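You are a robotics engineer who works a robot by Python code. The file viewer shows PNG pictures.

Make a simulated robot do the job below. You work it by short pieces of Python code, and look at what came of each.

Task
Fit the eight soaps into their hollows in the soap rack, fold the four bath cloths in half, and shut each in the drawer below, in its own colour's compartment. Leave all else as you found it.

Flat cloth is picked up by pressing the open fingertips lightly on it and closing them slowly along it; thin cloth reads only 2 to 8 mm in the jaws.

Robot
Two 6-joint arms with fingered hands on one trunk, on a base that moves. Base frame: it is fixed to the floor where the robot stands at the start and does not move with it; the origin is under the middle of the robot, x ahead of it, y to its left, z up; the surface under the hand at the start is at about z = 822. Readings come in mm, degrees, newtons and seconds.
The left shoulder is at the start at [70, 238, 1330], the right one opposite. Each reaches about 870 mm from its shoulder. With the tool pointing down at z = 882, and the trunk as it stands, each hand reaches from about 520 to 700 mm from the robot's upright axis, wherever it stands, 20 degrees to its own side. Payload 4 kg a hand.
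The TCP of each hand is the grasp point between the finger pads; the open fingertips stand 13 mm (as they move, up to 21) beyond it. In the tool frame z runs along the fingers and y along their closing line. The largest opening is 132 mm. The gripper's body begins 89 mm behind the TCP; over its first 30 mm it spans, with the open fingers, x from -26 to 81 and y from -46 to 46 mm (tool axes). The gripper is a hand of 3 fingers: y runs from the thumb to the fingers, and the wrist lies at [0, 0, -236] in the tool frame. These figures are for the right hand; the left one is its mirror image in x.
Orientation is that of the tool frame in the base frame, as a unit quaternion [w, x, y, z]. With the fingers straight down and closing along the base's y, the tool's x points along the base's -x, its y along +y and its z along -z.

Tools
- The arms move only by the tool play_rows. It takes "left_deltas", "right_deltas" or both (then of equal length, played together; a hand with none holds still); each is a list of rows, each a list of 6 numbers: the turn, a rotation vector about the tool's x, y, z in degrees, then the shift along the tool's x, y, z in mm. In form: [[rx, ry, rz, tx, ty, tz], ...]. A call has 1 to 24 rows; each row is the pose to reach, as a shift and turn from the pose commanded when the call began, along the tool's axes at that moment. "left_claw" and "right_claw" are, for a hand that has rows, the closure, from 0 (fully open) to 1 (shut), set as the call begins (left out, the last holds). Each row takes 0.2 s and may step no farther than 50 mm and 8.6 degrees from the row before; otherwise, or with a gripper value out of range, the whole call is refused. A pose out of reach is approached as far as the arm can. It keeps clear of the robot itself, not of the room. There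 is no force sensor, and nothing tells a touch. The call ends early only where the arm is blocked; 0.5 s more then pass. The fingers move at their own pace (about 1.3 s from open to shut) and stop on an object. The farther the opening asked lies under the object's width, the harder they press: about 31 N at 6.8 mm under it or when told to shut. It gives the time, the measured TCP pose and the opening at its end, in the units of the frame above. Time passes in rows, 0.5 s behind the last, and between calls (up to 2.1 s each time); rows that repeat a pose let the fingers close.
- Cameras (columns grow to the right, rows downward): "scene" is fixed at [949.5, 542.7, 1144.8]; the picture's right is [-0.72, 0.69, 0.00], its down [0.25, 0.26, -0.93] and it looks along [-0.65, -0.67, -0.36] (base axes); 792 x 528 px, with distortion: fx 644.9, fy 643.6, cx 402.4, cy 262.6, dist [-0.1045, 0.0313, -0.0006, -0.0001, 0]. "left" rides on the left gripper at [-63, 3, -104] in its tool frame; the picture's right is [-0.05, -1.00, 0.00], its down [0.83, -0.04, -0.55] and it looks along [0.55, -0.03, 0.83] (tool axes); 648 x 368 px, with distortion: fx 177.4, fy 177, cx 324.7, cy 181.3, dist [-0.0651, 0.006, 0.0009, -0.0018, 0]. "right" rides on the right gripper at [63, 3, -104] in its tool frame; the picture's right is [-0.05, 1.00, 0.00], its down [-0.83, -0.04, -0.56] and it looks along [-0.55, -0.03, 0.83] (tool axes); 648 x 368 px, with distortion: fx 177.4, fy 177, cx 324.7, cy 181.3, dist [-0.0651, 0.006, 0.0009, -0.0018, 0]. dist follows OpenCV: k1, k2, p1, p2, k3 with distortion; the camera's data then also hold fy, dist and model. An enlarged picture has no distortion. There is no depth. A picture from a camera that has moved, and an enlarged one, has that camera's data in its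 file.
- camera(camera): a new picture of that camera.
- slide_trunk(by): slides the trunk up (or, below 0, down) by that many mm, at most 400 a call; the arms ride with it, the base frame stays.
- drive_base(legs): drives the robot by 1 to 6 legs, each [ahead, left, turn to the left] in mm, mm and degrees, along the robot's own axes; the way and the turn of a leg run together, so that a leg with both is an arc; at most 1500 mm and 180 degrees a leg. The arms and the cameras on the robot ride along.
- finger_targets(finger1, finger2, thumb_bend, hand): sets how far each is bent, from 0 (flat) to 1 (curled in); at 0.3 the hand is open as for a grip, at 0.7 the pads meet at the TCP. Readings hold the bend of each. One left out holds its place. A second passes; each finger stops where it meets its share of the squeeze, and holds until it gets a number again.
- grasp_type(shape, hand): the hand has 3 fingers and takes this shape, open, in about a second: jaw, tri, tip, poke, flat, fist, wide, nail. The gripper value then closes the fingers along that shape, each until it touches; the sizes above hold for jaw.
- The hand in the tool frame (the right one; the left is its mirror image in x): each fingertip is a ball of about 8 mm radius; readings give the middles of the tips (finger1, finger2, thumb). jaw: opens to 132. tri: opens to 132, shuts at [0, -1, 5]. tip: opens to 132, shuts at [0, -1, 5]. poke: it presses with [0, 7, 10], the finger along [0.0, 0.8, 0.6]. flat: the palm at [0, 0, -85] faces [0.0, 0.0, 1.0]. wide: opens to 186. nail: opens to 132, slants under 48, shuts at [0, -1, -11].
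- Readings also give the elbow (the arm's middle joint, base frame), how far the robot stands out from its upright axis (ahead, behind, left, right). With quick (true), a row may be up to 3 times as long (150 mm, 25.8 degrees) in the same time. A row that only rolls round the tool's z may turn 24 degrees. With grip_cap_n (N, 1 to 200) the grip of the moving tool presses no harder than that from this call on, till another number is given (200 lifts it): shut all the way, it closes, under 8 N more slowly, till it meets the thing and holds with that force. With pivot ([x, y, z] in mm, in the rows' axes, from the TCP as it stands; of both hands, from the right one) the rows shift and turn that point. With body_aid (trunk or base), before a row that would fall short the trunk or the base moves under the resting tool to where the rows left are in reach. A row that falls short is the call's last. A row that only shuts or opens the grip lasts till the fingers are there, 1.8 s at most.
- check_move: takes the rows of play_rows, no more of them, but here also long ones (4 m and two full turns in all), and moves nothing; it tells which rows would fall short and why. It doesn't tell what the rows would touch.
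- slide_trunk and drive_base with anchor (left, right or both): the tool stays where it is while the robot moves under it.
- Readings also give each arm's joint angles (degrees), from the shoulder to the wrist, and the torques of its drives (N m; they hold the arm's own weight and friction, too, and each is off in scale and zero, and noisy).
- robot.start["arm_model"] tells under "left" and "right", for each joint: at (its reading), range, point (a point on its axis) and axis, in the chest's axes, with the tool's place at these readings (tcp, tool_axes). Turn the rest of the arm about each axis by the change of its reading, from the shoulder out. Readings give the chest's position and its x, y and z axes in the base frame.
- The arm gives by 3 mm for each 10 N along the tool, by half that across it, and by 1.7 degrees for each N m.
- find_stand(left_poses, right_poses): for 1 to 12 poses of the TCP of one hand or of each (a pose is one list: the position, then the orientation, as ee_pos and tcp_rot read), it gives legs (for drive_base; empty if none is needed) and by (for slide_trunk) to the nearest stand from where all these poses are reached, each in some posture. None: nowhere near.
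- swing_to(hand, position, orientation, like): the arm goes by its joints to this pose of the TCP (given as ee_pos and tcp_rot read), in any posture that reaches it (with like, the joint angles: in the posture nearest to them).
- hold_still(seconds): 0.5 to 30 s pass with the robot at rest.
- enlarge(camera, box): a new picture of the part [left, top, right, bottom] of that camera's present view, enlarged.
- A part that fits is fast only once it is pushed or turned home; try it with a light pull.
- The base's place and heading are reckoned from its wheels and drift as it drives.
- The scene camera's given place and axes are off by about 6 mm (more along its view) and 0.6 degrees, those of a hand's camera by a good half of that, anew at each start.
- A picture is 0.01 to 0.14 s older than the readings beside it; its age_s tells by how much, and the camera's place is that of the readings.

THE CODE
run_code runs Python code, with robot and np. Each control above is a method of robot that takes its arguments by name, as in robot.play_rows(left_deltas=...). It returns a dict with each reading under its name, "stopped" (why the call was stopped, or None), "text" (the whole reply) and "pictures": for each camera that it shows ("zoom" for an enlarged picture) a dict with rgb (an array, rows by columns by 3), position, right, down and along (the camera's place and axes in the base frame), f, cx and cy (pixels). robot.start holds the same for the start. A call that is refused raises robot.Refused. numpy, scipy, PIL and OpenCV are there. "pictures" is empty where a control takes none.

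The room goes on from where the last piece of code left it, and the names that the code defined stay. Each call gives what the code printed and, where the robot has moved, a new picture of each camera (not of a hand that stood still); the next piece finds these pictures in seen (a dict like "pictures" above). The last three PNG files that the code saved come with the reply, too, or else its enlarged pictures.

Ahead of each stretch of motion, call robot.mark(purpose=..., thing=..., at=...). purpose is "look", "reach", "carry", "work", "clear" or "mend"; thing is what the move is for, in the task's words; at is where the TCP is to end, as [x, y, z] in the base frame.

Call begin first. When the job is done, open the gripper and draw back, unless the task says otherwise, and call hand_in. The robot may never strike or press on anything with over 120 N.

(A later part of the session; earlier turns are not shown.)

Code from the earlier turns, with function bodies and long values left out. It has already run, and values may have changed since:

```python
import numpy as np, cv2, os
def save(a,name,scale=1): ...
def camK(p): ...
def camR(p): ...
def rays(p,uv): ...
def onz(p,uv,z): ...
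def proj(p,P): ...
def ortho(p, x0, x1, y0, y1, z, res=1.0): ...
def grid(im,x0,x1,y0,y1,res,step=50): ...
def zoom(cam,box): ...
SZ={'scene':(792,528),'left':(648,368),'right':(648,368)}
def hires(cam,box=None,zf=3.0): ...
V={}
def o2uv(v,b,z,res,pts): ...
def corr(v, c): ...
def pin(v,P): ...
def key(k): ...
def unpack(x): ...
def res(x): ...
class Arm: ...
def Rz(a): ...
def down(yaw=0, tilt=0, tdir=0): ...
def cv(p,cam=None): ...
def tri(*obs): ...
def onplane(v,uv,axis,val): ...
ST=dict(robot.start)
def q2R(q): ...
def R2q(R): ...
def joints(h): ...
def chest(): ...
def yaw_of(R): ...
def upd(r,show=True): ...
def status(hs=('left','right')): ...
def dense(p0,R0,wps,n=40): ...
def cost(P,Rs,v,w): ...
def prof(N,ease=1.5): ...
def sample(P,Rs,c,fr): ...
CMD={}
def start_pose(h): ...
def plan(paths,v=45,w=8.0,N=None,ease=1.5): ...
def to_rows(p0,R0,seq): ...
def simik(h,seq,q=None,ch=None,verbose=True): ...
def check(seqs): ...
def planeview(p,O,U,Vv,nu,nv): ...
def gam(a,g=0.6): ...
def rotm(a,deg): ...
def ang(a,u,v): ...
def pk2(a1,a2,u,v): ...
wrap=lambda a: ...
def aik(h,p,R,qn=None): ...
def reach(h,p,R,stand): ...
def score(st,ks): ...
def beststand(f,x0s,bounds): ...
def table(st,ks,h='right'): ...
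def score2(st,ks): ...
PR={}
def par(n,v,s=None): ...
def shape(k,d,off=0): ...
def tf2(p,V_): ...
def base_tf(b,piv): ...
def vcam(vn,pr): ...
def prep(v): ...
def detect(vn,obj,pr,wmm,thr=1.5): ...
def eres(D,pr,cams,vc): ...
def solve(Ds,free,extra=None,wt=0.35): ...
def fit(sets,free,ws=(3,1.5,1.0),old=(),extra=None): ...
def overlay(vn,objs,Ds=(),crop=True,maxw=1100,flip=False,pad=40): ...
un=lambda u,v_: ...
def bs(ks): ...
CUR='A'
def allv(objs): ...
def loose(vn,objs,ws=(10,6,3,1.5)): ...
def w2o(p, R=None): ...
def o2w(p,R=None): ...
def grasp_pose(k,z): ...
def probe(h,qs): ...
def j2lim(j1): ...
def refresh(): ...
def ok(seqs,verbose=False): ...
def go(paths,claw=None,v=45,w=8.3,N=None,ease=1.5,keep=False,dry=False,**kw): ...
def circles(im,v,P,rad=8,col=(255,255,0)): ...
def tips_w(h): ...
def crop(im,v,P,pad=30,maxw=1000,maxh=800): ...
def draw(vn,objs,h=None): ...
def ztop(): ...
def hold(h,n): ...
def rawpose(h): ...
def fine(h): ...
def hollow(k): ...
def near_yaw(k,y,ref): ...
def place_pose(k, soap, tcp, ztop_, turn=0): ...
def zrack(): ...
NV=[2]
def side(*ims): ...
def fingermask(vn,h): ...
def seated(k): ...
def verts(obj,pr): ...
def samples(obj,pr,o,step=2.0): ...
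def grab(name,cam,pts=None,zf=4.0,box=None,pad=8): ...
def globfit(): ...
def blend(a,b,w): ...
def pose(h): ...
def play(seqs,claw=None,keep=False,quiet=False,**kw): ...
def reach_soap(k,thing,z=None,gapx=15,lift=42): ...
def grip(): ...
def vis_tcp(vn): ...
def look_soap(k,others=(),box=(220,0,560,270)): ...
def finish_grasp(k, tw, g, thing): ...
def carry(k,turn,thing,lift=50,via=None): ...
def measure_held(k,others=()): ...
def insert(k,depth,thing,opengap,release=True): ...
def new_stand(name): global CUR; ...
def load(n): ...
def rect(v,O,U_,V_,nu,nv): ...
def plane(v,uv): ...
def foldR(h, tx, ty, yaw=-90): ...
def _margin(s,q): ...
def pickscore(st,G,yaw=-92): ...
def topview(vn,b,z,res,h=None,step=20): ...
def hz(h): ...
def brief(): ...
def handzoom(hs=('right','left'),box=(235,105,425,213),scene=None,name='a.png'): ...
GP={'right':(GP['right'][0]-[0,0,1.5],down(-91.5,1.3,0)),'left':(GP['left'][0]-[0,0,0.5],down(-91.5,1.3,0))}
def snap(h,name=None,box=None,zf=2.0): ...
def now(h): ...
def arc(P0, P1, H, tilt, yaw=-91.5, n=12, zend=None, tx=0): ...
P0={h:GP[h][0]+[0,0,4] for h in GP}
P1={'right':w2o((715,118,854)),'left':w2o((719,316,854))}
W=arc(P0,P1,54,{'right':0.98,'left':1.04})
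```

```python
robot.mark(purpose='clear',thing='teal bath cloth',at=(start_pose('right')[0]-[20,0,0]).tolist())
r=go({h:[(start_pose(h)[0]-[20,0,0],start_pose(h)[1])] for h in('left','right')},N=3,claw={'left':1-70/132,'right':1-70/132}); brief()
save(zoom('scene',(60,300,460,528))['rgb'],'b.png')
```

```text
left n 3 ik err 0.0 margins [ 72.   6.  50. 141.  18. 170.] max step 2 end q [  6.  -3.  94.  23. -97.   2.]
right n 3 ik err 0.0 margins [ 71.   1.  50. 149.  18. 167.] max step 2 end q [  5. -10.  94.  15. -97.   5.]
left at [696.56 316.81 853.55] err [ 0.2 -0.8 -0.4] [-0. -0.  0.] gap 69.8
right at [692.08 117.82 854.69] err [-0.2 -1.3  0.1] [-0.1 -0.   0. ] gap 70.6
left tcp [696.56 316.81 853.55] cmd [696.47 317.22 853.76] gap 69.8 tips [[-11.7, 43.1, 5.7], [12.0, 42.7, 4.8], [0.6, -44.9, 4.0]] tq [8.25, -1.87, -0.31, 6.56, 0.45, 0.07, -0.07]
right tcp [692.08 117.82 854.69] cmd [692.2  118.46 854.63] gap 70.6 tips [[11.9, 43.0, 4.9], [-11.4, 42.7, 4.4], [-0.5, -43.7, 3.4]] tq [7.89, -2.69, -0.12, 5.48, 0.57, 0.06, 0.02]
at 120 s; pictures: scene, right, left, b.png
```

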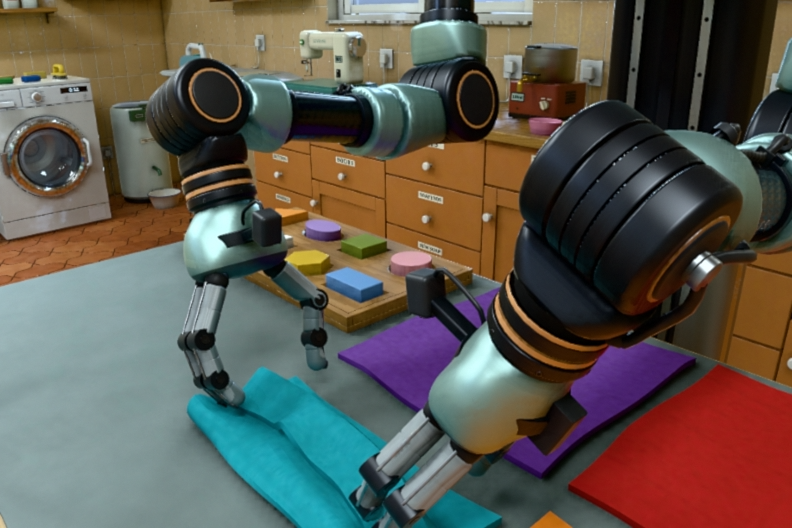

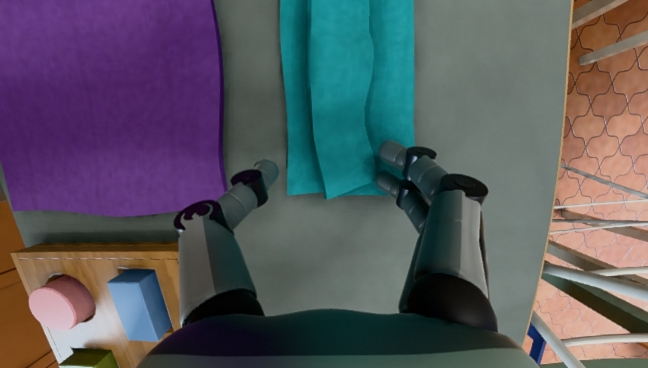

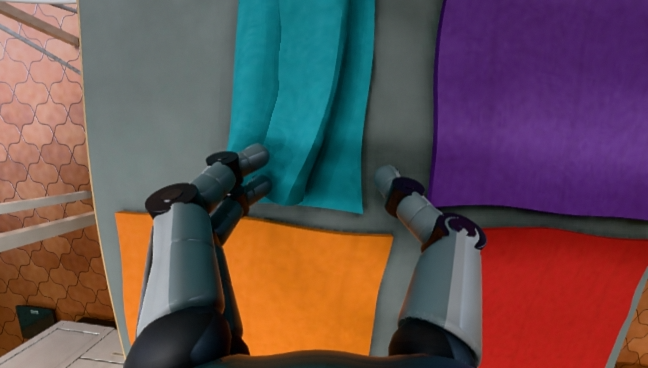

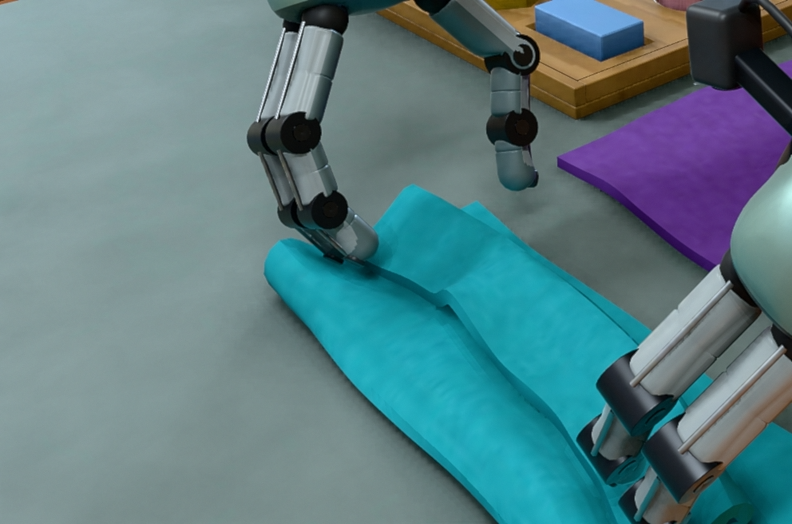

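```python
nl,nr=snap('left',box=(200,0,470,240),zf=2.5),snap('right',box=(200,0,470,240),zf=2.5)
save(side(topview(nl,(620,820,190,390),840,.35,'left'),topview(nr,(620,820,50,250),840,.35,'right')),'a.png')
print(tips_w('right'),tips_w('left'))
```

```text
[[737.51 127.94 855.59]
 [736.6  106.53 846.42]
 [650.51 118.88 850.94]] [[741.72 301.86 855.01]
 [741.94 323.53 845.36]
 [654.07 314.89 848.21]]
at 120 s; pictures: a.png
```

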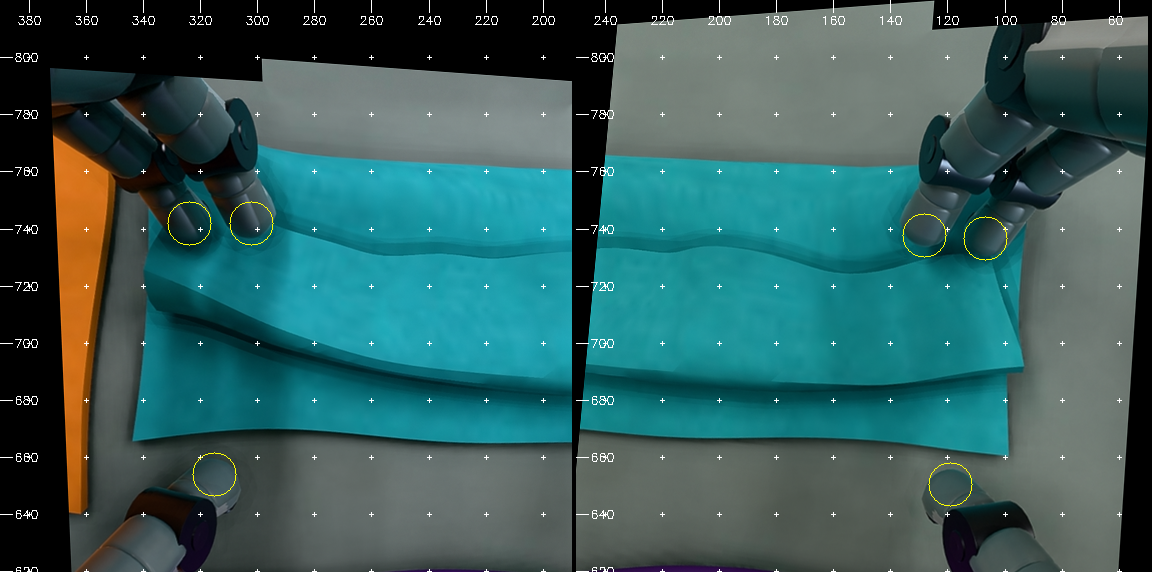

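```python
S0={h:start_pose(h) for h in('left','right')}
E={h:(S0[h][0]+[-62,0,-3],foldR(h,1.3,26,-91.5)) for h in S0}
robot.mark(purpose='work',thing='teal bath cloth',at=E['right'][0].tolist())
r=go({h:[(S0[h][0]+[-8,0,-2.5],S0[h][1]),E[h]] for h in S0},v=12); brief()
save(zoom('scene',(60,300,460,528))['rgb'],'b.png')
```

```text
left n 7 ik err 0.0 margins [ 60.   5.  39. 141.  17. 170.] max step 2 end q [ -6.  -4. 105.  22. -98.   2.]
right n 7 ik err 0.0 margins [ 59.   0.  38. 149.  17. 168.] max step 2 end q [ -7. -11. 106.  15. -98.   3.]
left at [633.9  317.41 850.21] err [-0.6  0.2 -0.5] [ 0.1  0.1 -0. ] gap 69.3
right at [629.81 119.46 850.83] err [-0.4  1.  -0.8] [-0.3 -0.  -0. ] gap 70.7
left tcp [633.9  317.41 850.21] cmd [634.19 317.32 850.49] gap 69.3 tips [[-11.7, 43.1, 5.7], [11.5, 41.7, 4.8], [0.6, -44.9, 4.0]] tq [5.69, -0.75, -0.12, 6.01, 0.32, 0.03, -0.09]
right tcp [629.81 119.46 850.83] cmd [630.   118.96 851.23] gap 70.7 tips [[11.9, 43.0, 4.9], [-11.4, 42.7, 4.4], [-0.5, -43.7, 3.4]] tq [5.63, -2.08, -0.32, 4.9, 0.59, 0.06, -0.01]
at 123 s; pictures: scene, right, left, b.png
```

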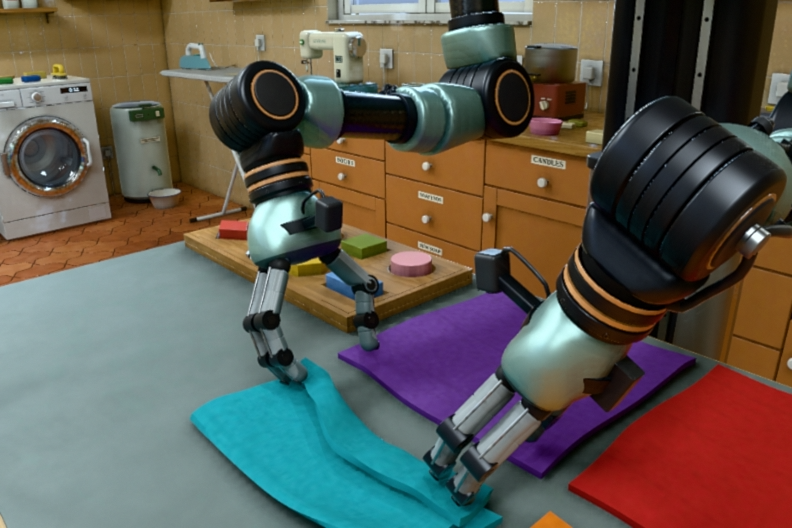

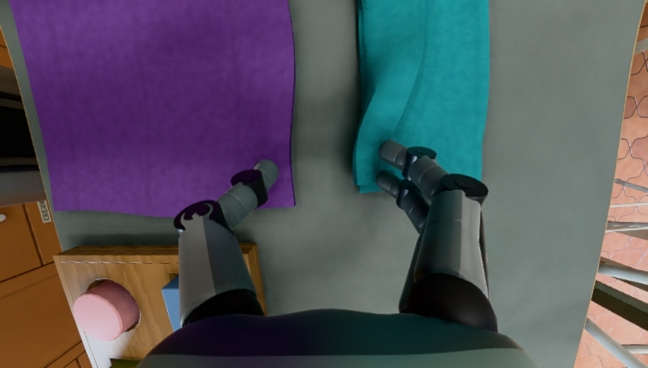

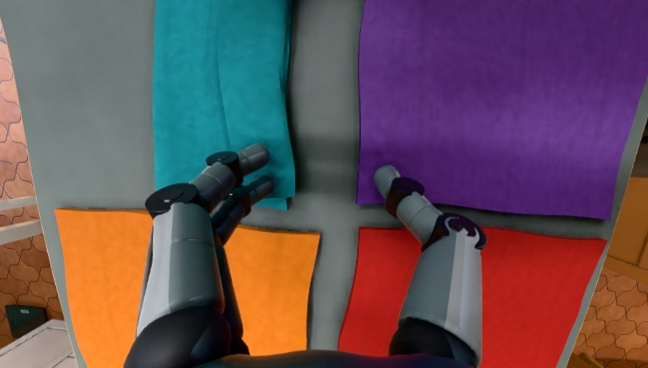

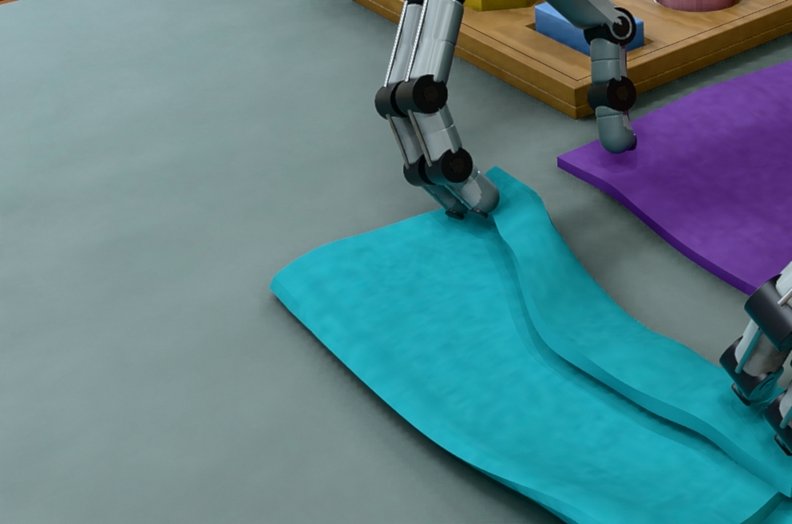

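```python
def both(b=(600,800),yl=(190,390),yr=(50,250),z=836,box=(150,0,520,240)):
    nl,nr=snap('left',box=box,zf=2.5),snap('right',box=box,zf=2.5)
    save(side(topview(nl,(*b,*yl),z,.35,'left'),topview(nr,(*b,*yr),z,.35,'right')),'a.png'); print(tips_w('right'),tips_w('left')); return nl,nr
both()
save(zoom('scene',(270,340,510,528))['rgb'],'b.png')
```

```text
[[675.26 129.55 851.99]
 [674.31 108.37 842.31]
 [588.24 120.77 847.15]] [[679.05 302.48 851.48]
 [678.26 323.77 842.14]
 [591.4  315.65 845.01]]
at 123 s; pictures: a.png, b.png
```

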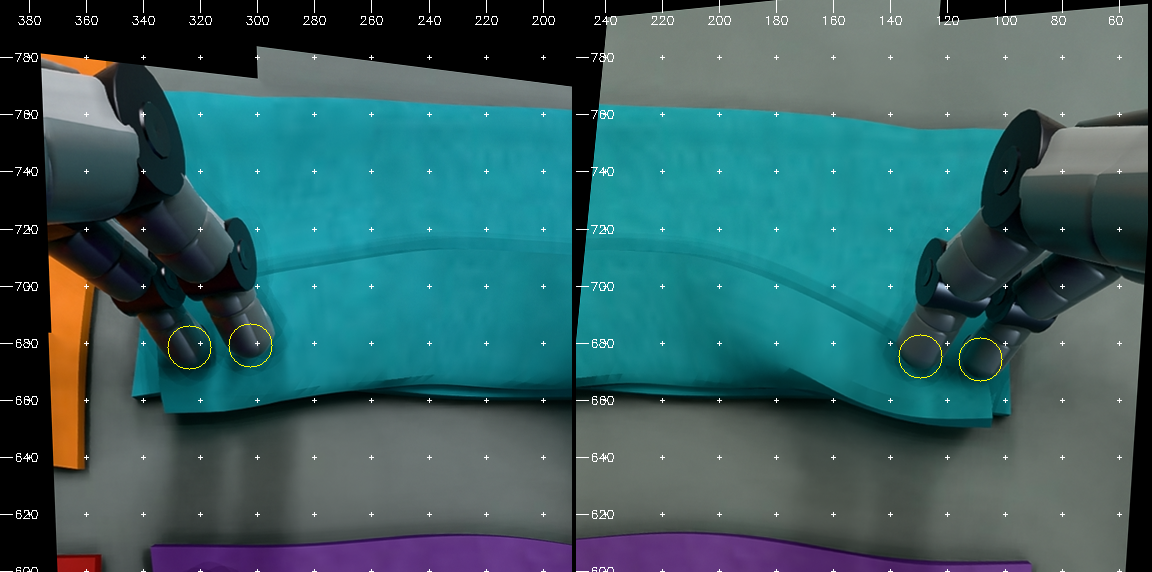

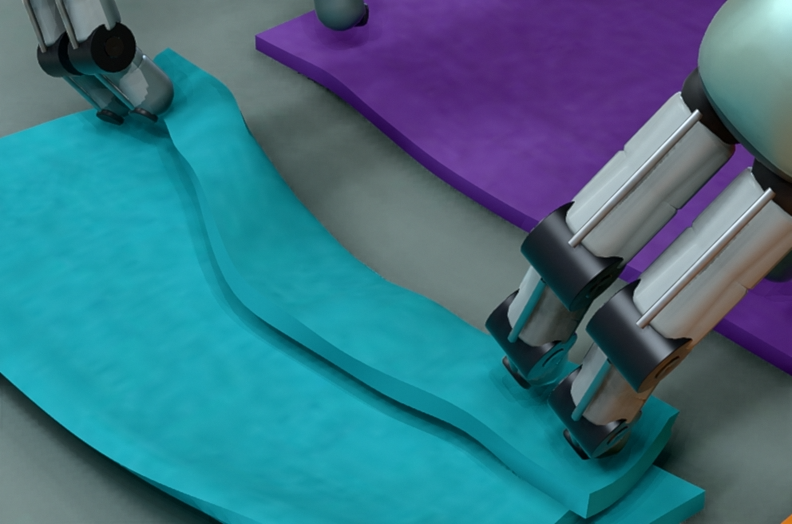

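```python
S0={h:start_pose(h) for h in('left','right')}
dB=np.array([-113,9,0.])
HV={'right':w2o((729,122,874),down(-92,1.3,0)),'left':w2o((743,318,874),down(-92,1.3,0))}
paths={}
for h in S0:
    e=HV[h][0]-dB; p0=S0[h][0]
    paths[h]=[(p0+[2,0,16],S0[h][1]),(p0*0.7+e*0.3+[0,0,22],foldR(h,1.3,25,-91.5)),(p0*0.35+e*0.65+[0,0,12],foldR(h,1.3,18,-92)),(e+[-25,0,2],foldR(h,1.3,7,-92)),(e,HV[h][1])]
robot.mark(purpose='mend',thing='teal bath cloth',at=HV['right'][0].tolist())
r=go(paths,v=40,w=7,claw={'left':1-34/132,'right':1-34/132})
r=upd(robot.drive_base(legs=[[*dB[:2].tolist(),0]])); CMD.clear(); status(); new_stand('D')
both(b=(620,820),box=(120,0,540,240))
```

```text
left n 9 ik err 0.0 margins [ 61.   1.  37. 142.  13. 165.] max step 11 end q [ 40. -14.  48. -11. -88.   7.]
right n 9 ik err 0.0 margins [ 60.  -0.  36. 149.  13. 160.] max step 9 end q [ 37. -16.  53. -13. -90.  12.]
right hand would fall short: row 5, 6, 7, 8, 9 (row 5: the arm would meet the robot's body; short by 9.0 mm and 1.0 degrees; another posture of the arm reaches the last pose; with body_aid the robot looks for a place from which the rows are in reach)
left fingertips at the last pose, as now bent (base frame): [[896.0, 296.0, 870.0], [896.0, 320.0, 870.0], [810.0, 311.0, 869.0]]
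right fingertips at the last pose, as now bent (base frame): [[884.0, 125.0, 870.0], [883.0, 101.0, 870.0], [796.0, 116.0, 869.0]]
Traceback (most recent call last):
  File "code76", line 10, in <module>
    r=go(paths,v=40,w=7,claw={'left':1-34/132,'right':1-34/132})
  File "code30", line 15, in go
    if not ok(pl): raise RuntimeError('path not in reach')
                   ^^^^^^^^^^^^^^^^^^^^^^^^^^^^^^^^^^^^^^^
RuntimeError: path not in reach
at 123 s; pictures: scene
```

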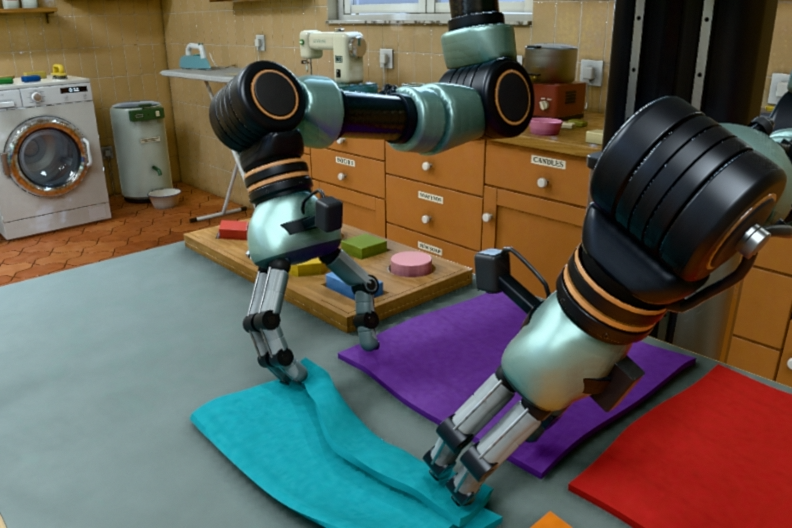

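```python
def stand_now():
    b=ST['robot x, y, heading']; return (b[0],b[1],b[2],ST['chest position'][2]-1330)
def minlean(h,p,tx=1.3,yaw=-92,m=2.0,st=None,hd=0):
    st=st or stand_now()
    for t in np.arange(0,50,.5):
        q,mm=reach(h,p,Rz(hd)@foldR(h,tx,t,yaw),st)
        if mm>m: return t
    return None
def leanpath(h,pts,tx=1.3,yaw=-92,end=None,m=2.0,n=5,hd=0,t0=None):
    P=[np.array(start_pose(h)[0])]
    for p in pts:
        a=P[-1]; P+=[a+(np.array(p,float)-a)*s for s in np.linspace(0,1,n+1)[1:]]
    P=np.array(P); T=np.array([minlean(h,p,tx,yaw,m,hd=hd) for p in P],float); assert not np.isnan(T).any(),(h,T)
    z=Rz(-hd)@start_pose(h)[1][:,2]; T[0]=np.degrees(np.arctan2(z[1]*(1 if h=='right' else -1),-z[2]))
    if end is not None: T[-1]=max(T[-1],end)
    d=np.r_[0,np.cumsum(np.linalg.norm(np.diff(P,axis=0),axis=1))]
    Ts=np.array([np.max(T-0.3*np.abs(d-d[i])) for i in range(len(P))])
    return [(p,Rz(hd)@foldR(h,tx,t,yaw)) for p,t in zip(P[1:],Ts[1:])],Ts
dB=np.array([-119,11,0.]); paths={}
for h in S0:
    e=HV[h][0]-dB; p0=S0[h][0]
    paths[h],T=leanpath(h,[p0+[3,0,16],p0*.7+e*.3+[0,0,20],e]); print(T.round(0))
r=go(paths,v=40,w=7,claw={'left':1-34/132,'right':1-34/132})
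r=upd(robot.drive_base(legs=[[*dB[:2].tolist(),0]])); CMD.clear(); status(); new_stand('D')
both(b=(620,820),box=(120,0,540,240))
```

```text
[26. 25. 24. 23. 22. 22. 22. 22. 22. 22. 22. 20. 18. 14.  9.  0.]
[29. 30. 30. 30. 30. 30. 30. 28. 28. 28. 27. 25. 23. 20. 14.  4.]
left n 9 ik err 0.0 margins [ 61.   2.  37. 147.  13. 164.] max step 12 end q [ 42. -14.  45. -10. -87.   8.]
right n 9 ik err 0.0 margins [ 60.   2.  39. 142.  14. 161.] max step 10 end q [ 38. -14.  52.  -7. -89.  11.]
left at [858.17 308.99 872.17] err [-1.6  0.6 -1.8] [ 0.2  0.2 -0.3] gap 33.6
right at [846.22 113.22 873.43] err [ 0.3  0.9 -0.6] [ 0.4 -0.   0. ] gap 33.9
left [736.09 318.62 873.82] yaw -92.3 z [ 0.02  0.   -1.  ] gap 33.6 q [ 40.1 -14.3  48.7 -11.3 -88.3   7. ]
right [724.03 123.58 874.55] yaw -92.1 z [ 0.02  0.08 -1.  ] gap 33.9 q [ 36.3 -14.   55.5  -6.8 -90.4  10.1]
t 127.0 base [128.5, 213.4, -0.1] chest z 1359.9
[[752.21 133.35 870.48]
 [751.16 110.72 868.97]
 [699.98 123.29 869.7 ]] [[762.49 305.16 869.64]
 [763.25 328.35 869.22]
 [712.61 318.83 869.03]]
at 127 s; pictures: scene, right, left, a.png
```

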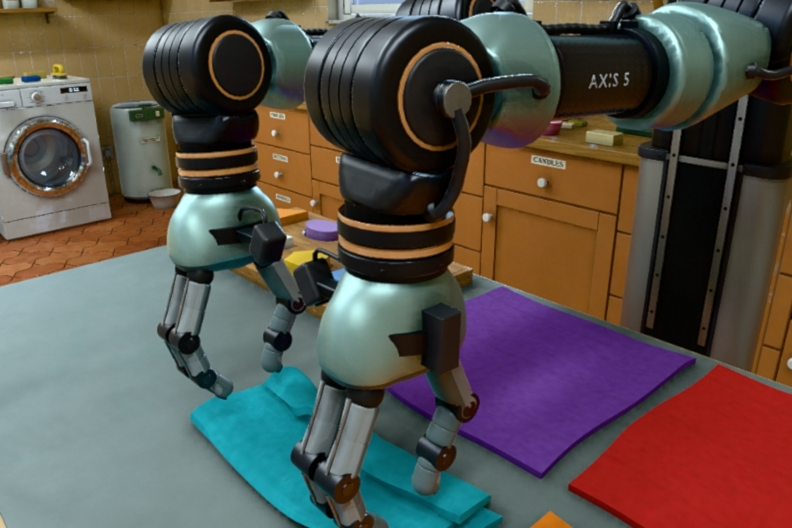

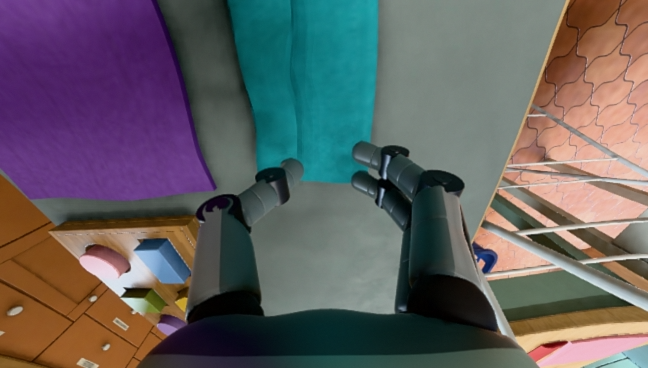

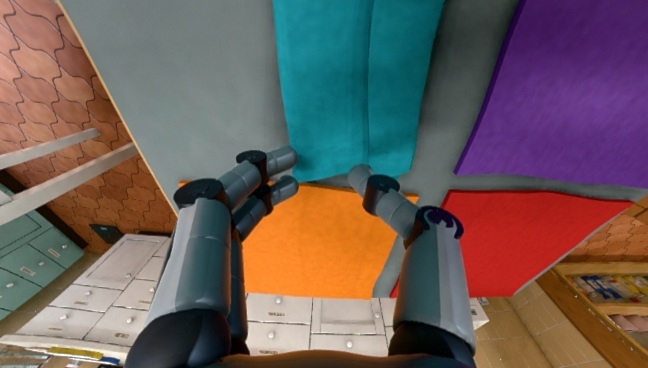

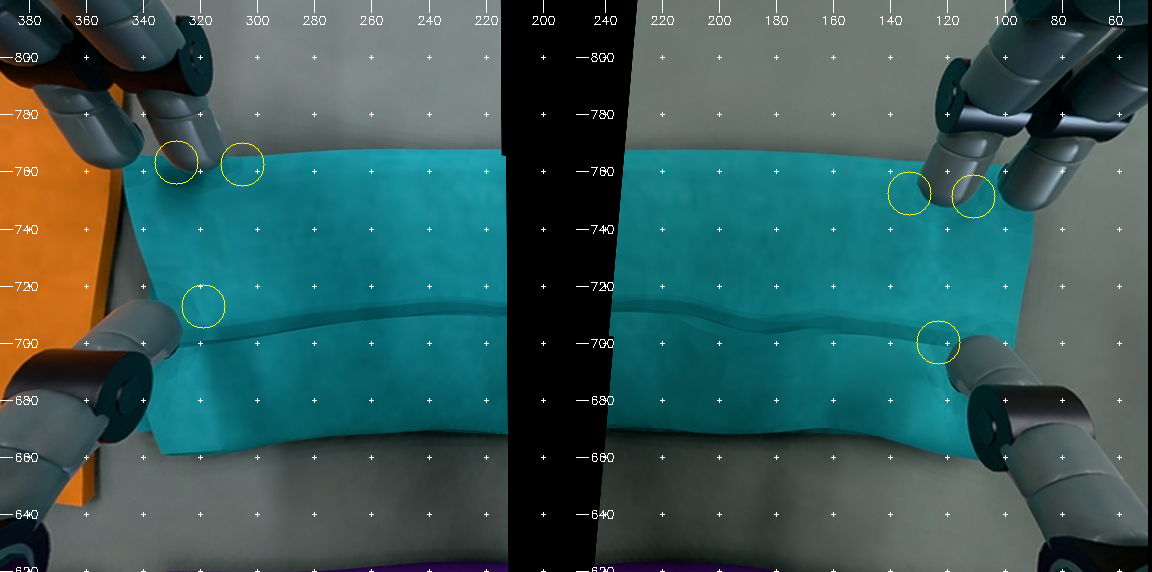

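```python
def press_and_pinch(GP,gap0,steps=(22,11),pre=12):
    r=go({h:[(GP[h][0]+[0,0,pre],GP[h][1]),GP[h]] for h in GP},v=12,keep=True,claw={h:1-gap0/132 for h in GP})
    for gp in steps:
        r=play({h:[GP[h]] for h in GP},claw={h:1-gp/132 for h in GP},keep=True,grip_cap_n=30,quiet=True)
    r=play({h:[GP[h]] for h in GP},claw={h:1 for h in GP},keep=True); brief()
GP={'right':w2o((737,119,841.3),down(-91,1.3,0)),'left':w2o((740,316,841.3),down(-91,1.3,0))}
robot.mark(purpose='mend',thing='teal bath cloth',at=GP['right'][0].tolist())
press_and_pinch(GP,34)
handzoom(scene=(130,330,430,528))
```

```text
right n 5 ik err 0.0 margins [104.   3.  35. 153.  26. 160.] max step 6 end q [ 43. -14.  37. -10. -80.  12.]
left n 5 ik err 0.0 margins [108.   2.  34. 153.  28. 162.] max step 3 end q [ 44. -13.  36. -10. -79.  10.]
right at [735.23 120.67 842.52] err [0.3 0.3 1.2] [ 0.2  0.1 -0.1] gap 33.8
left at [737.87 317.47 841.9 ] err [0.1 0.1 0.6] [0.1 0.1 0.1] gap 34.1
right at [734.82 120.42 843.35] err [-0.1  0.   2. ] [-0.1 -0.2 -0.1] gap 0.1
left at [737.52 317.08 840.69] err [-0.2 -0.3 -0.6] [ 0.1  0.1 -0. ] gap 0.3
left tcp [737.52 317.08 840.69] cmd [737.73 317.38 841.3 ] gap 0.3 tips [[-11.9, 2.4, 1.3], [11.8, 1.6, 1.9], [0.5, 0.0, -1.8]] tq [14.55, -3.13, -0.69, 5.9, -0.15, 0.07, -0.05]
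right tcp [734.82 120.42 843.35] cmd [734.96 120.37 841.3 ] gap 0.1 tips [[11.5, 6.3, 5.7], [-11.6, 6.9, 5.6], [0.5, -4.8, 5.0]] tq [13.79, -2.78, 0.11, 3.83, 0.23, -0.13, 0.06]
at 132 s; pictures: scene, right, left, a.png, b.png
```

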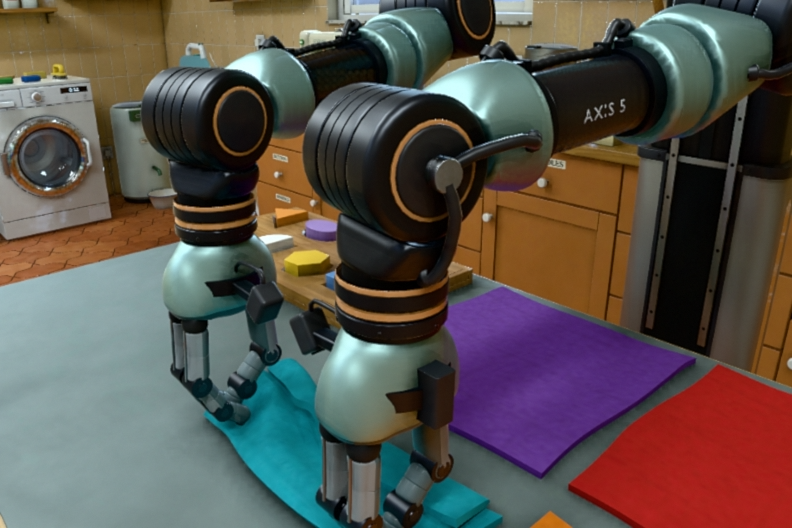

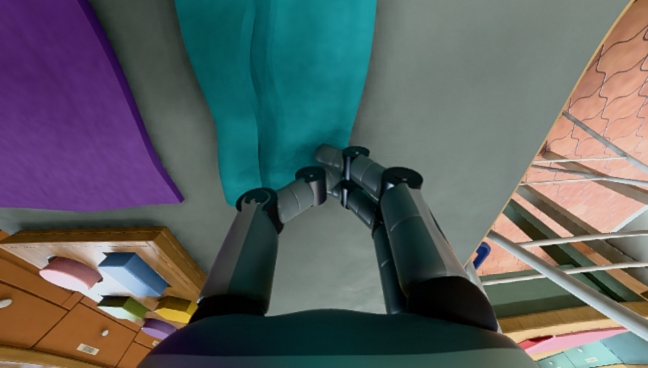

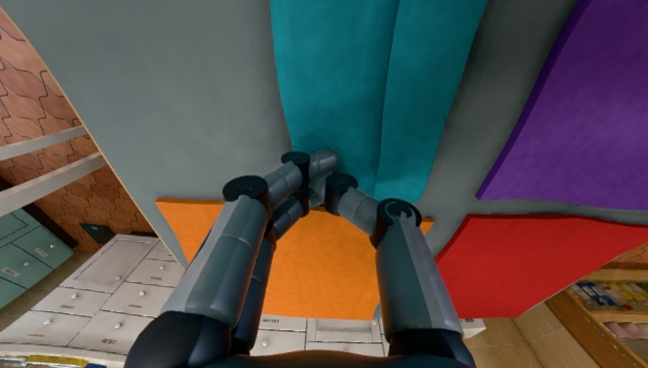

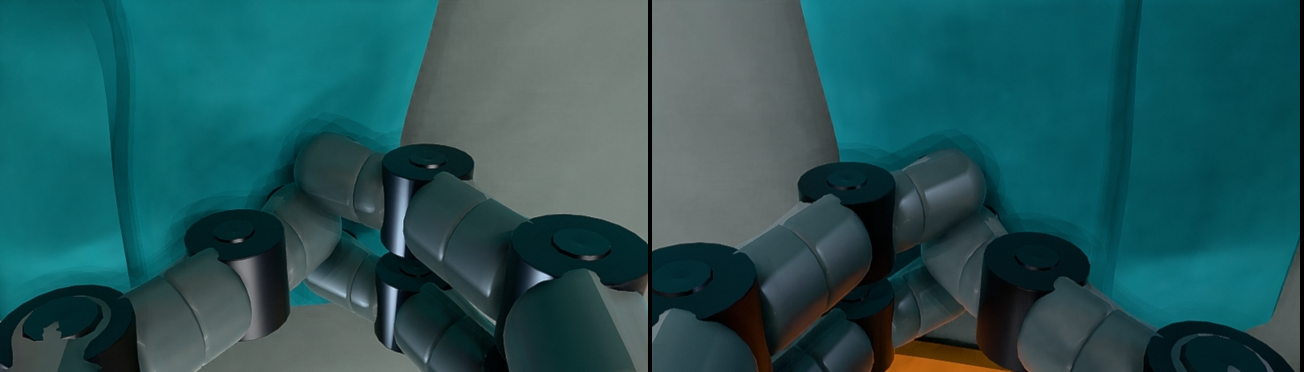

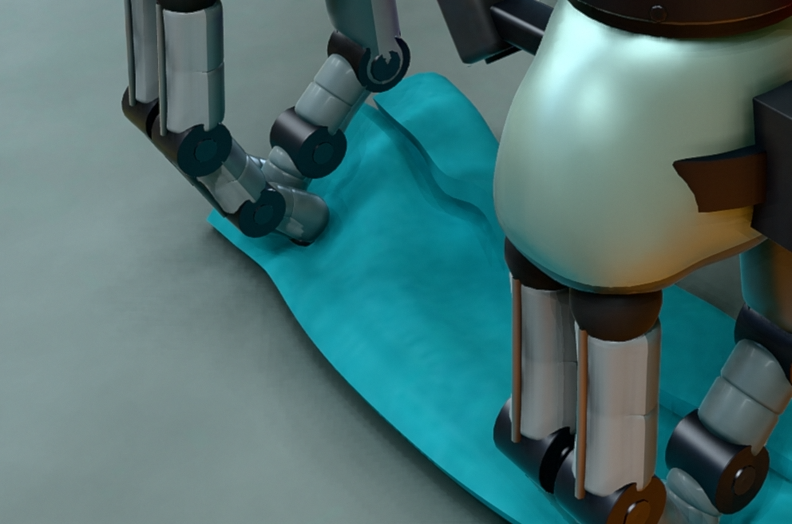

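```python
r=play({h:[GP[h]] for h in GP},claw={h:1-38/132 for h in GP},keep=True); brief()
both(b=(620,820),box=(120,0,540,240),z=832)
```

```text
right at [735.99 120.53 842.28] err [1.  0.2 1. ] [-0.1 -0.1 -0. ] gap 38.3
left at [738.78 318.16 842.56] err [1.1 0.8 1.3] [ 0.1  0.  -0.1] gap 37.9
left tcp [738.78 318.16 842.56] cmd [737.73 317.38 841.3 ] gap 37.9 tips [[-12.6, 27.0, 6.6], [12.0, 26.9, 4.7], [0.4, -30.4, 5.1]] tq [13.12, -3.43, -0.03, 3.94, 0.19, -0.45, -0.03]
right tcp [735.99 120.53 842.28] cmd [734.96 120.37 841.3 ] gap 38.3 tips [[12.0, 26.8, 4.9], [-12.2, 27.0, 4.8], [0.1, -29.7, 4.8]] tq [13.98, -2.73, -0.04, 3.76, 0.29, -0.17, 0.04]
[[765.15 130.66 838.  ]
 [764.91 106.46 838.15]
 [708.46 119.77 836.77]] [[767.96 303.7  836.55]
 [768.27 328.29 838.5 ]
 [710.79 317.76 836.78]]
at 134 s; pictures: scene, right, left, a.png
```

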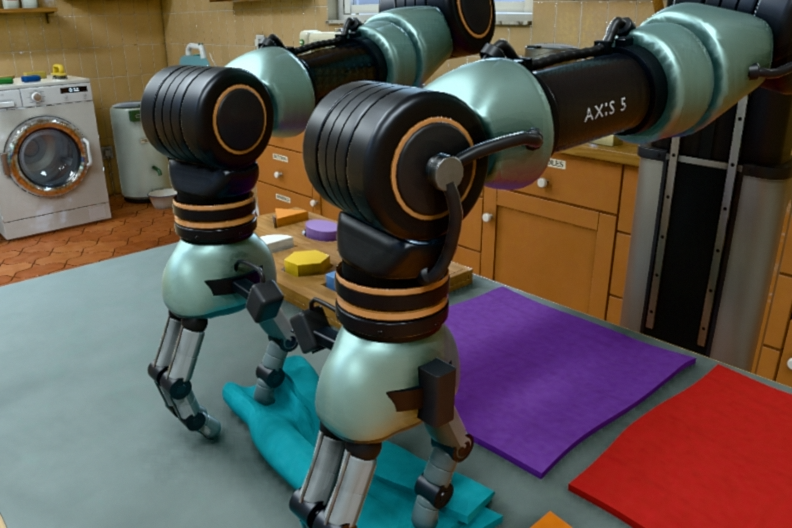

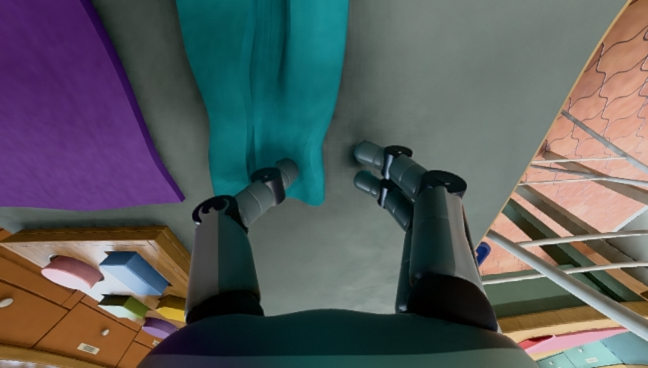

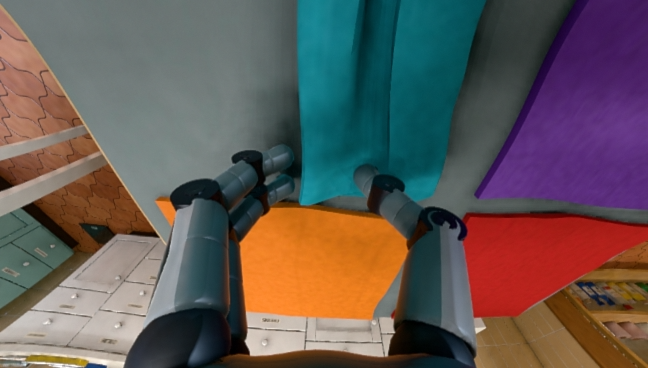

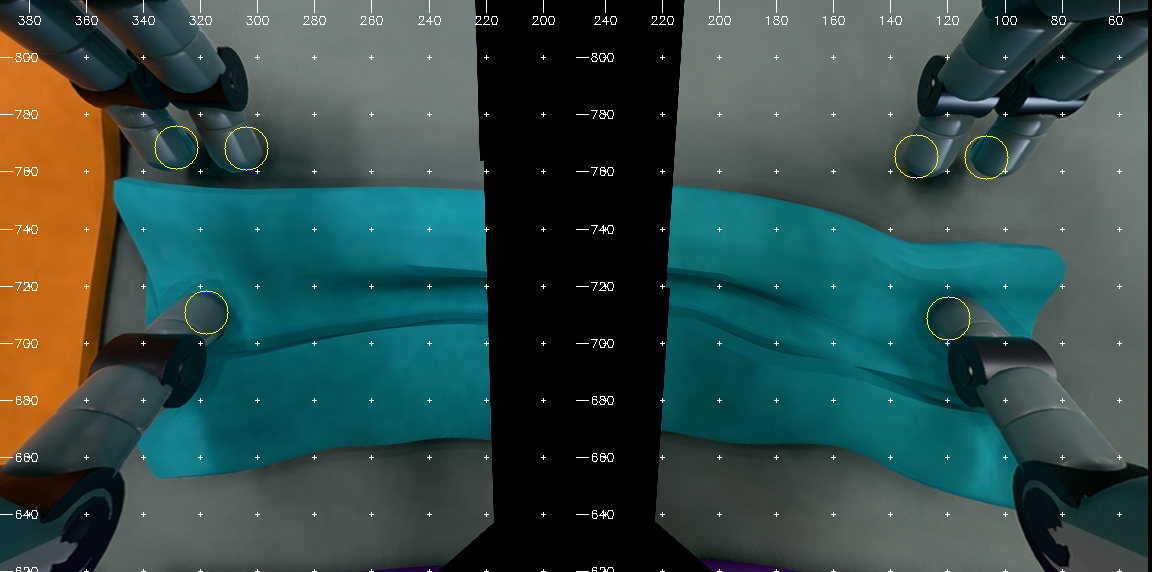

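```python
def thumb_pose(h,thumb_xyz,R):
    return np.array(thumb_xyz,float)-R@np.array(ST[h+'_fingertips'][2]),R
paths={}
for h,dx,tx in(('right',44,9),('left',18,4)):
    p,R=start_pose(h); th=p+R@np.array(ST[h+'_fingertips'][2])
    paths[h]=[thumb_pose(h,th+[dx*.15,0,-1.5],down(-91,1.3+(tx-1.3)*.2,0)),thumb_pose(h,th+[dx,0,-1.5],down(-91,tx,0))]
robot.mark(purpose='mend',thing='teal bath cloth',at=paths['right'][-1][0].tolist())
r=go(paths,v=10,keep=True); brief()
both(b=(620,820),box=(120,0,540,240),z=832)
```

```text
right n 6 ik err 0.0 margins [109.   5.  27. 153.  36. 158.] max step 3 end q [ 48. -13.  29. -11. -69.  14.]
left n 6 ik err 0.0 margins [110.   3.  30. 154.  36. 162.] max step 1 end q [ 46. -13.  32. -10. -75.  10.]
right at [776.56 121.33 845.47] err [-1.4  1.   1.8] [0.  0.4 0.2] gap 36.9
left at [752.98 317.43 842.32] err [-2.4  0.1  1.1] [-0.   0.3 -0.2] gap 37.9
left tcp [752.98 317.43 842.32] cmd [755.42 317.34 841.22] gap 37.9 tips [[-12.6, 27.0, 6.6], [12.0, 26.9, 4.7], [-0.3, -28.9, 4.0]] tq [15.65, -1.92, -0.16, 6.0, -0.51, 1.25, -0.1]
right tcp [776.56 121.33 845.47] cmd [777.96 120.34 843.71] gap 36.9 tips [[12.0, 26.8, 4.9], [-12.2, 27.0, 4.8], [-0.6, -26.1, 3.6]] tq [16.71, -1.8, 0.24, 5.35, -0.06, 0.69, 0.02]
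[[806.01 131.51 844.7 ]
 [805.83 107.31 844.75]
 [753.33 119.71 837.99]] [[782.34 302.83 837.45]
 [782.67 327.43 839.35]
 [726.67 316.38 836.47]]
at 136 s; pictures: scene, right, left, a.png
```

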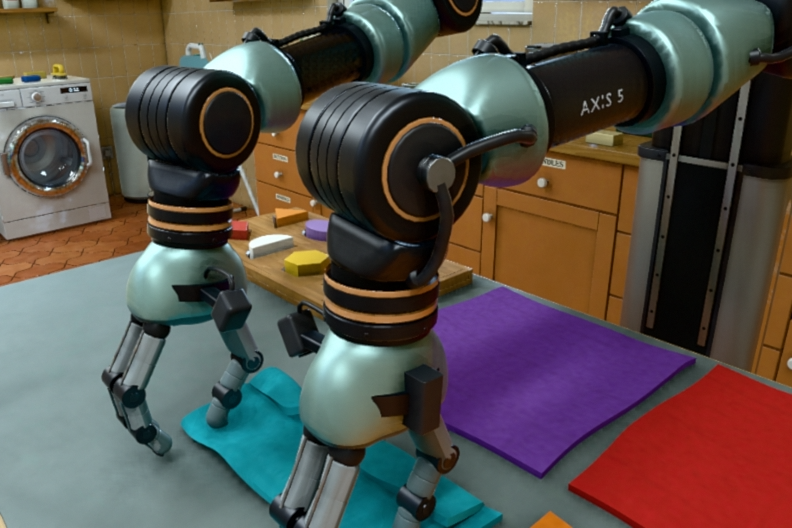

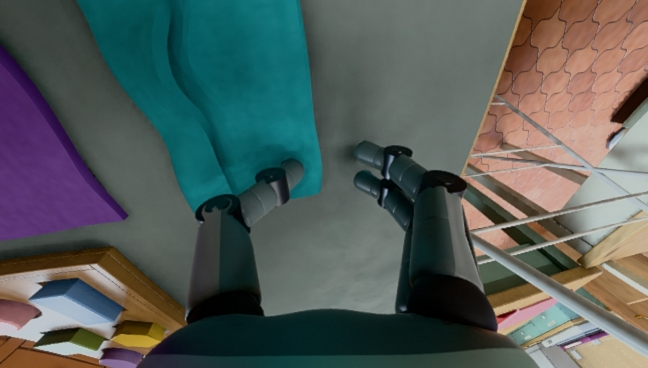

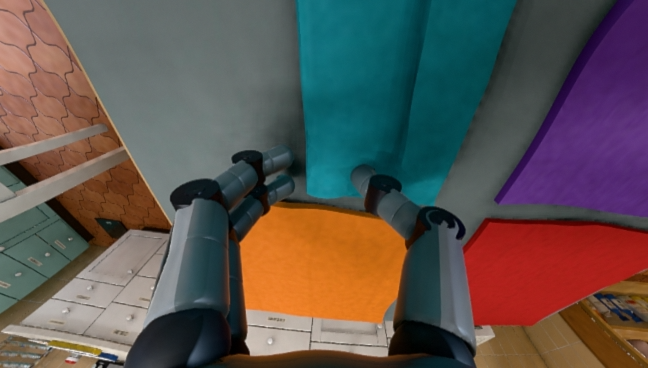

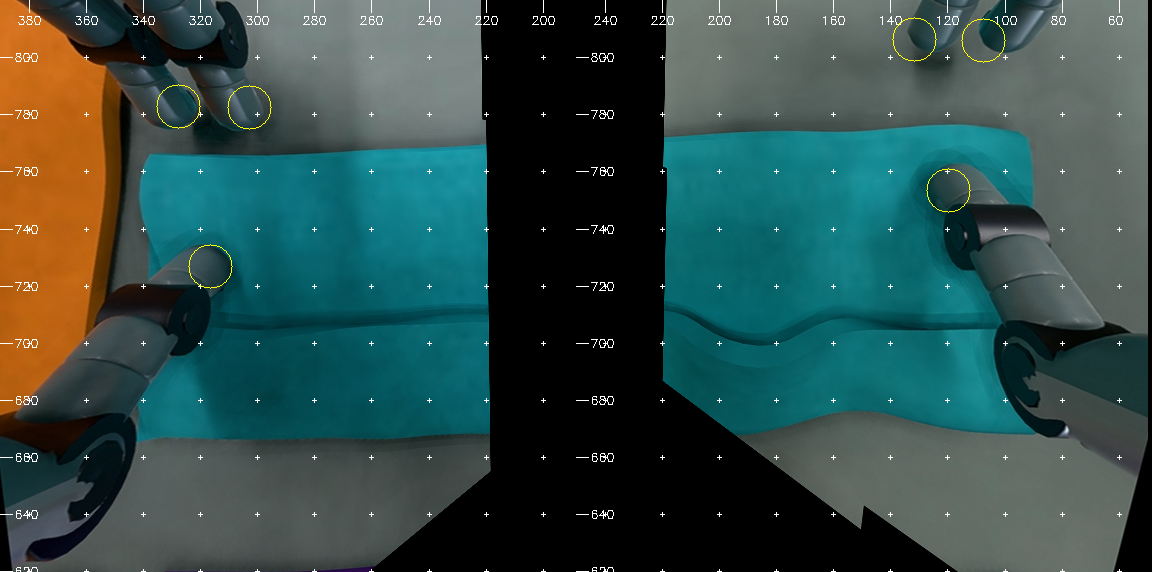

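```python
GP={'right':w2o((747,118,838.5),down(-90,1.8,0)),'left':w2o((739,314,838.5),down(-90,1.8,0))}
paths={h:[(start_pose(h)[0]+[0,0,12],start_pose(h)[1]),(GP[h][0]+[0,0,14],GP[h][1]),GP[h]] for h in GP}
robot.mark(purpose='mend',thing='teal bath cloth',at=GP['right'][0].tolist())
r=go(paths,v=14,keep=True,claw={'right':1-35/132,'left':1-33/132}); brief()
r=play({h:[GP[h]] for h in GP},claw={h:1-22/132 for h in GP},keep=True,grip_cap_n=30); brief()
handzoom()
```

```text
right n 6 ik err 0.0 margins [112.   5.  26. 153.  36. 158.] max step 4 end q [ 48. -14.  28. -10. -75.  12.]
left n 6 ik err 0.0 margins [108.   3.  30. 154.  33. 161.] max step 3 end q [ 44. -13.  36. -10. -79.  11.]
right at [744.54 120.45 841.37] err [-0.4  1.1  2.9] [ 0.1  0.2 -0.1] gap 35.5
left at [737.62 315.36 841.7 ] err [ 0.9 -0.   3.2] [-0.1  0.  -0.2] gap 33.1
left tcp [737.62 315.36 841.7 ] cmd [736.73 315.38 838.5 ] gap 33.1 tips [[-12.0, 24.3, 4.7], [12.0, 24.4, 4.4], [-0.1, -24.7, 4.0]] tq [12.83, -2.33, -0.26, 3.81, 0.05, 0.42, -0.04]
right tcp [744.54 120.45 841.37] cmd [744.96 119.39 838.5 ] gap 35.5 tips [[12.6, 24.8, 4.8], [-11.9, 25.5, 4.9], [-0.2, -24.9, 4.2]] tq [13.27, -3.22, -0.28, 3.3, 0.41, 0.04, -0.02]
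right at [743.12 120.43 841.31] err [-1.8  1.   2.8] [ 0.   0.4 -0. ] gap 26.4
left at [737.14 315.17 839.53] err [ 0.4 -0.2  1. ] [-0.   0.  -0.3] gap 24.6
left tcp [737.14 315.17 839.53] cmd [736.73 315.38 838.5 ] gap 24.6 tips [[-12.4, 14.5, 2.6], [11.6, 16.4, 3.4], [0.3, -15.8, 1.2]] tq [14.81, -2.32, -0.32, 5.36, -0.17, 0.23, -0.01]
right tcp [743.12 120.43 841.31] cmd [744.96 119.39 838.5 ] gap 26.4 tips [[13.0, 19.7, 5.0], [-12.2, 21.2, 5.3], [-0.1, -22.0, 3.9]] tq [14.58, -2.51, 0.09, 4.01, 0.38, 0.82, 0.0]
at 139 s; pictures: scene, right, left, a.png
```

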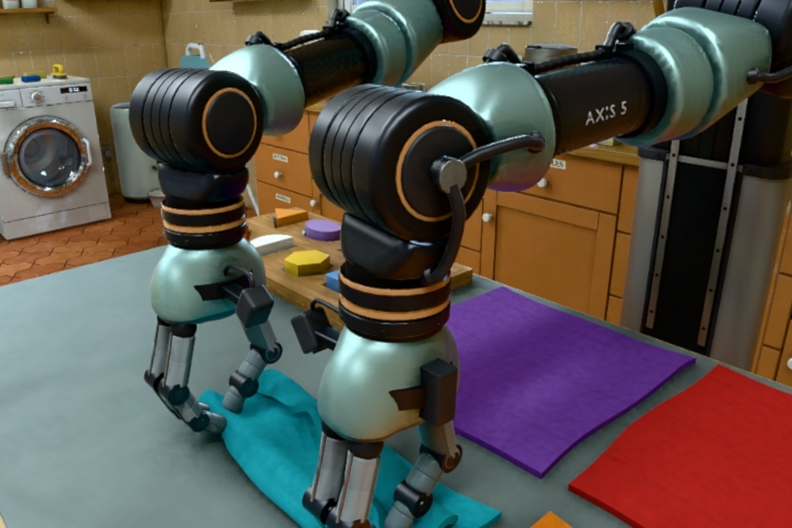

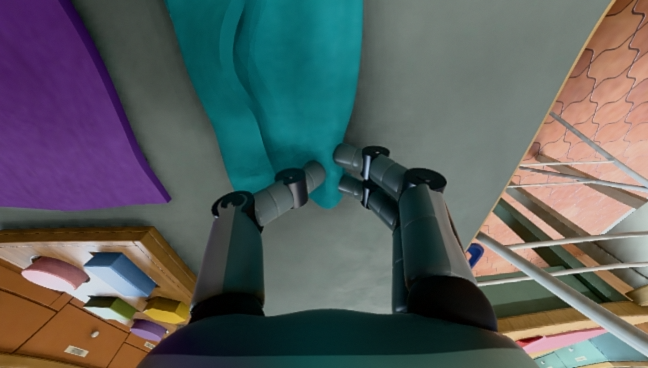

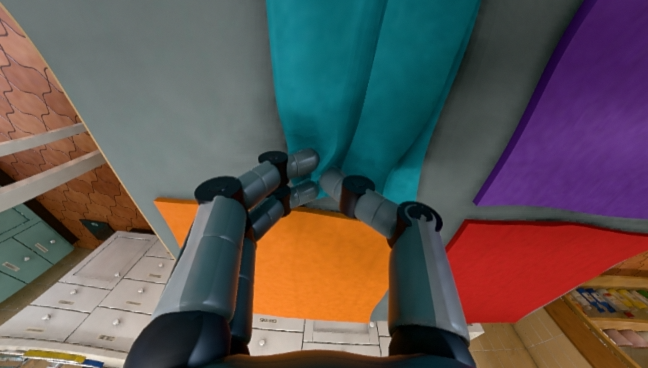

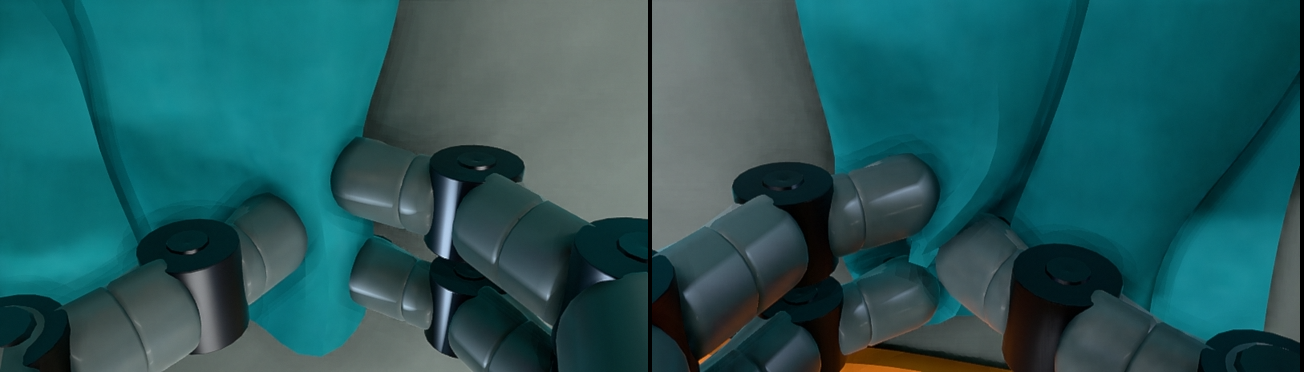

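```python
r=play({h:[GP[h]] for h in GP},claw={h:1 for h in GP},keep=True); brief()
handzoom(scene=(130,330,430,528))
```

```text
right at [746.37 121.32 841.79] err [1.4 1.9 3.3] [ 0.  -0.2 -0.1] gap 12.8
left at [737.56 316.2  839.53] err [0.8 0.8 1. ] [ 0.  -0.3 -0.2] gap 9.9
left tcp [737.56 316.2  839.53] cmd [736.73 315.38 838.5 ] gap 9.9 tips [[-11.6, 8.5, 3.7], [11.9, 7.3, 2.1], [-0.1, -6.1, 0.1]] tq [12.72, -2.68, -0.53, 4.72, -0.11, 0.09, -0.03]
right tcp [746.37 121.32 841.79] cmd [744.96 119.39 838.5 ] gap 12.8 tips [[11.9, 10.1, 3.6], [-12.2, 12.0, 3.4], [-0.3, -9.3, 1.3]] tq [12.49, -2.56, 0.22, 3.66, 0.32, 0.03, 0.01]
at 140 s; pictures: scene, right, left, a.png, b.png
```

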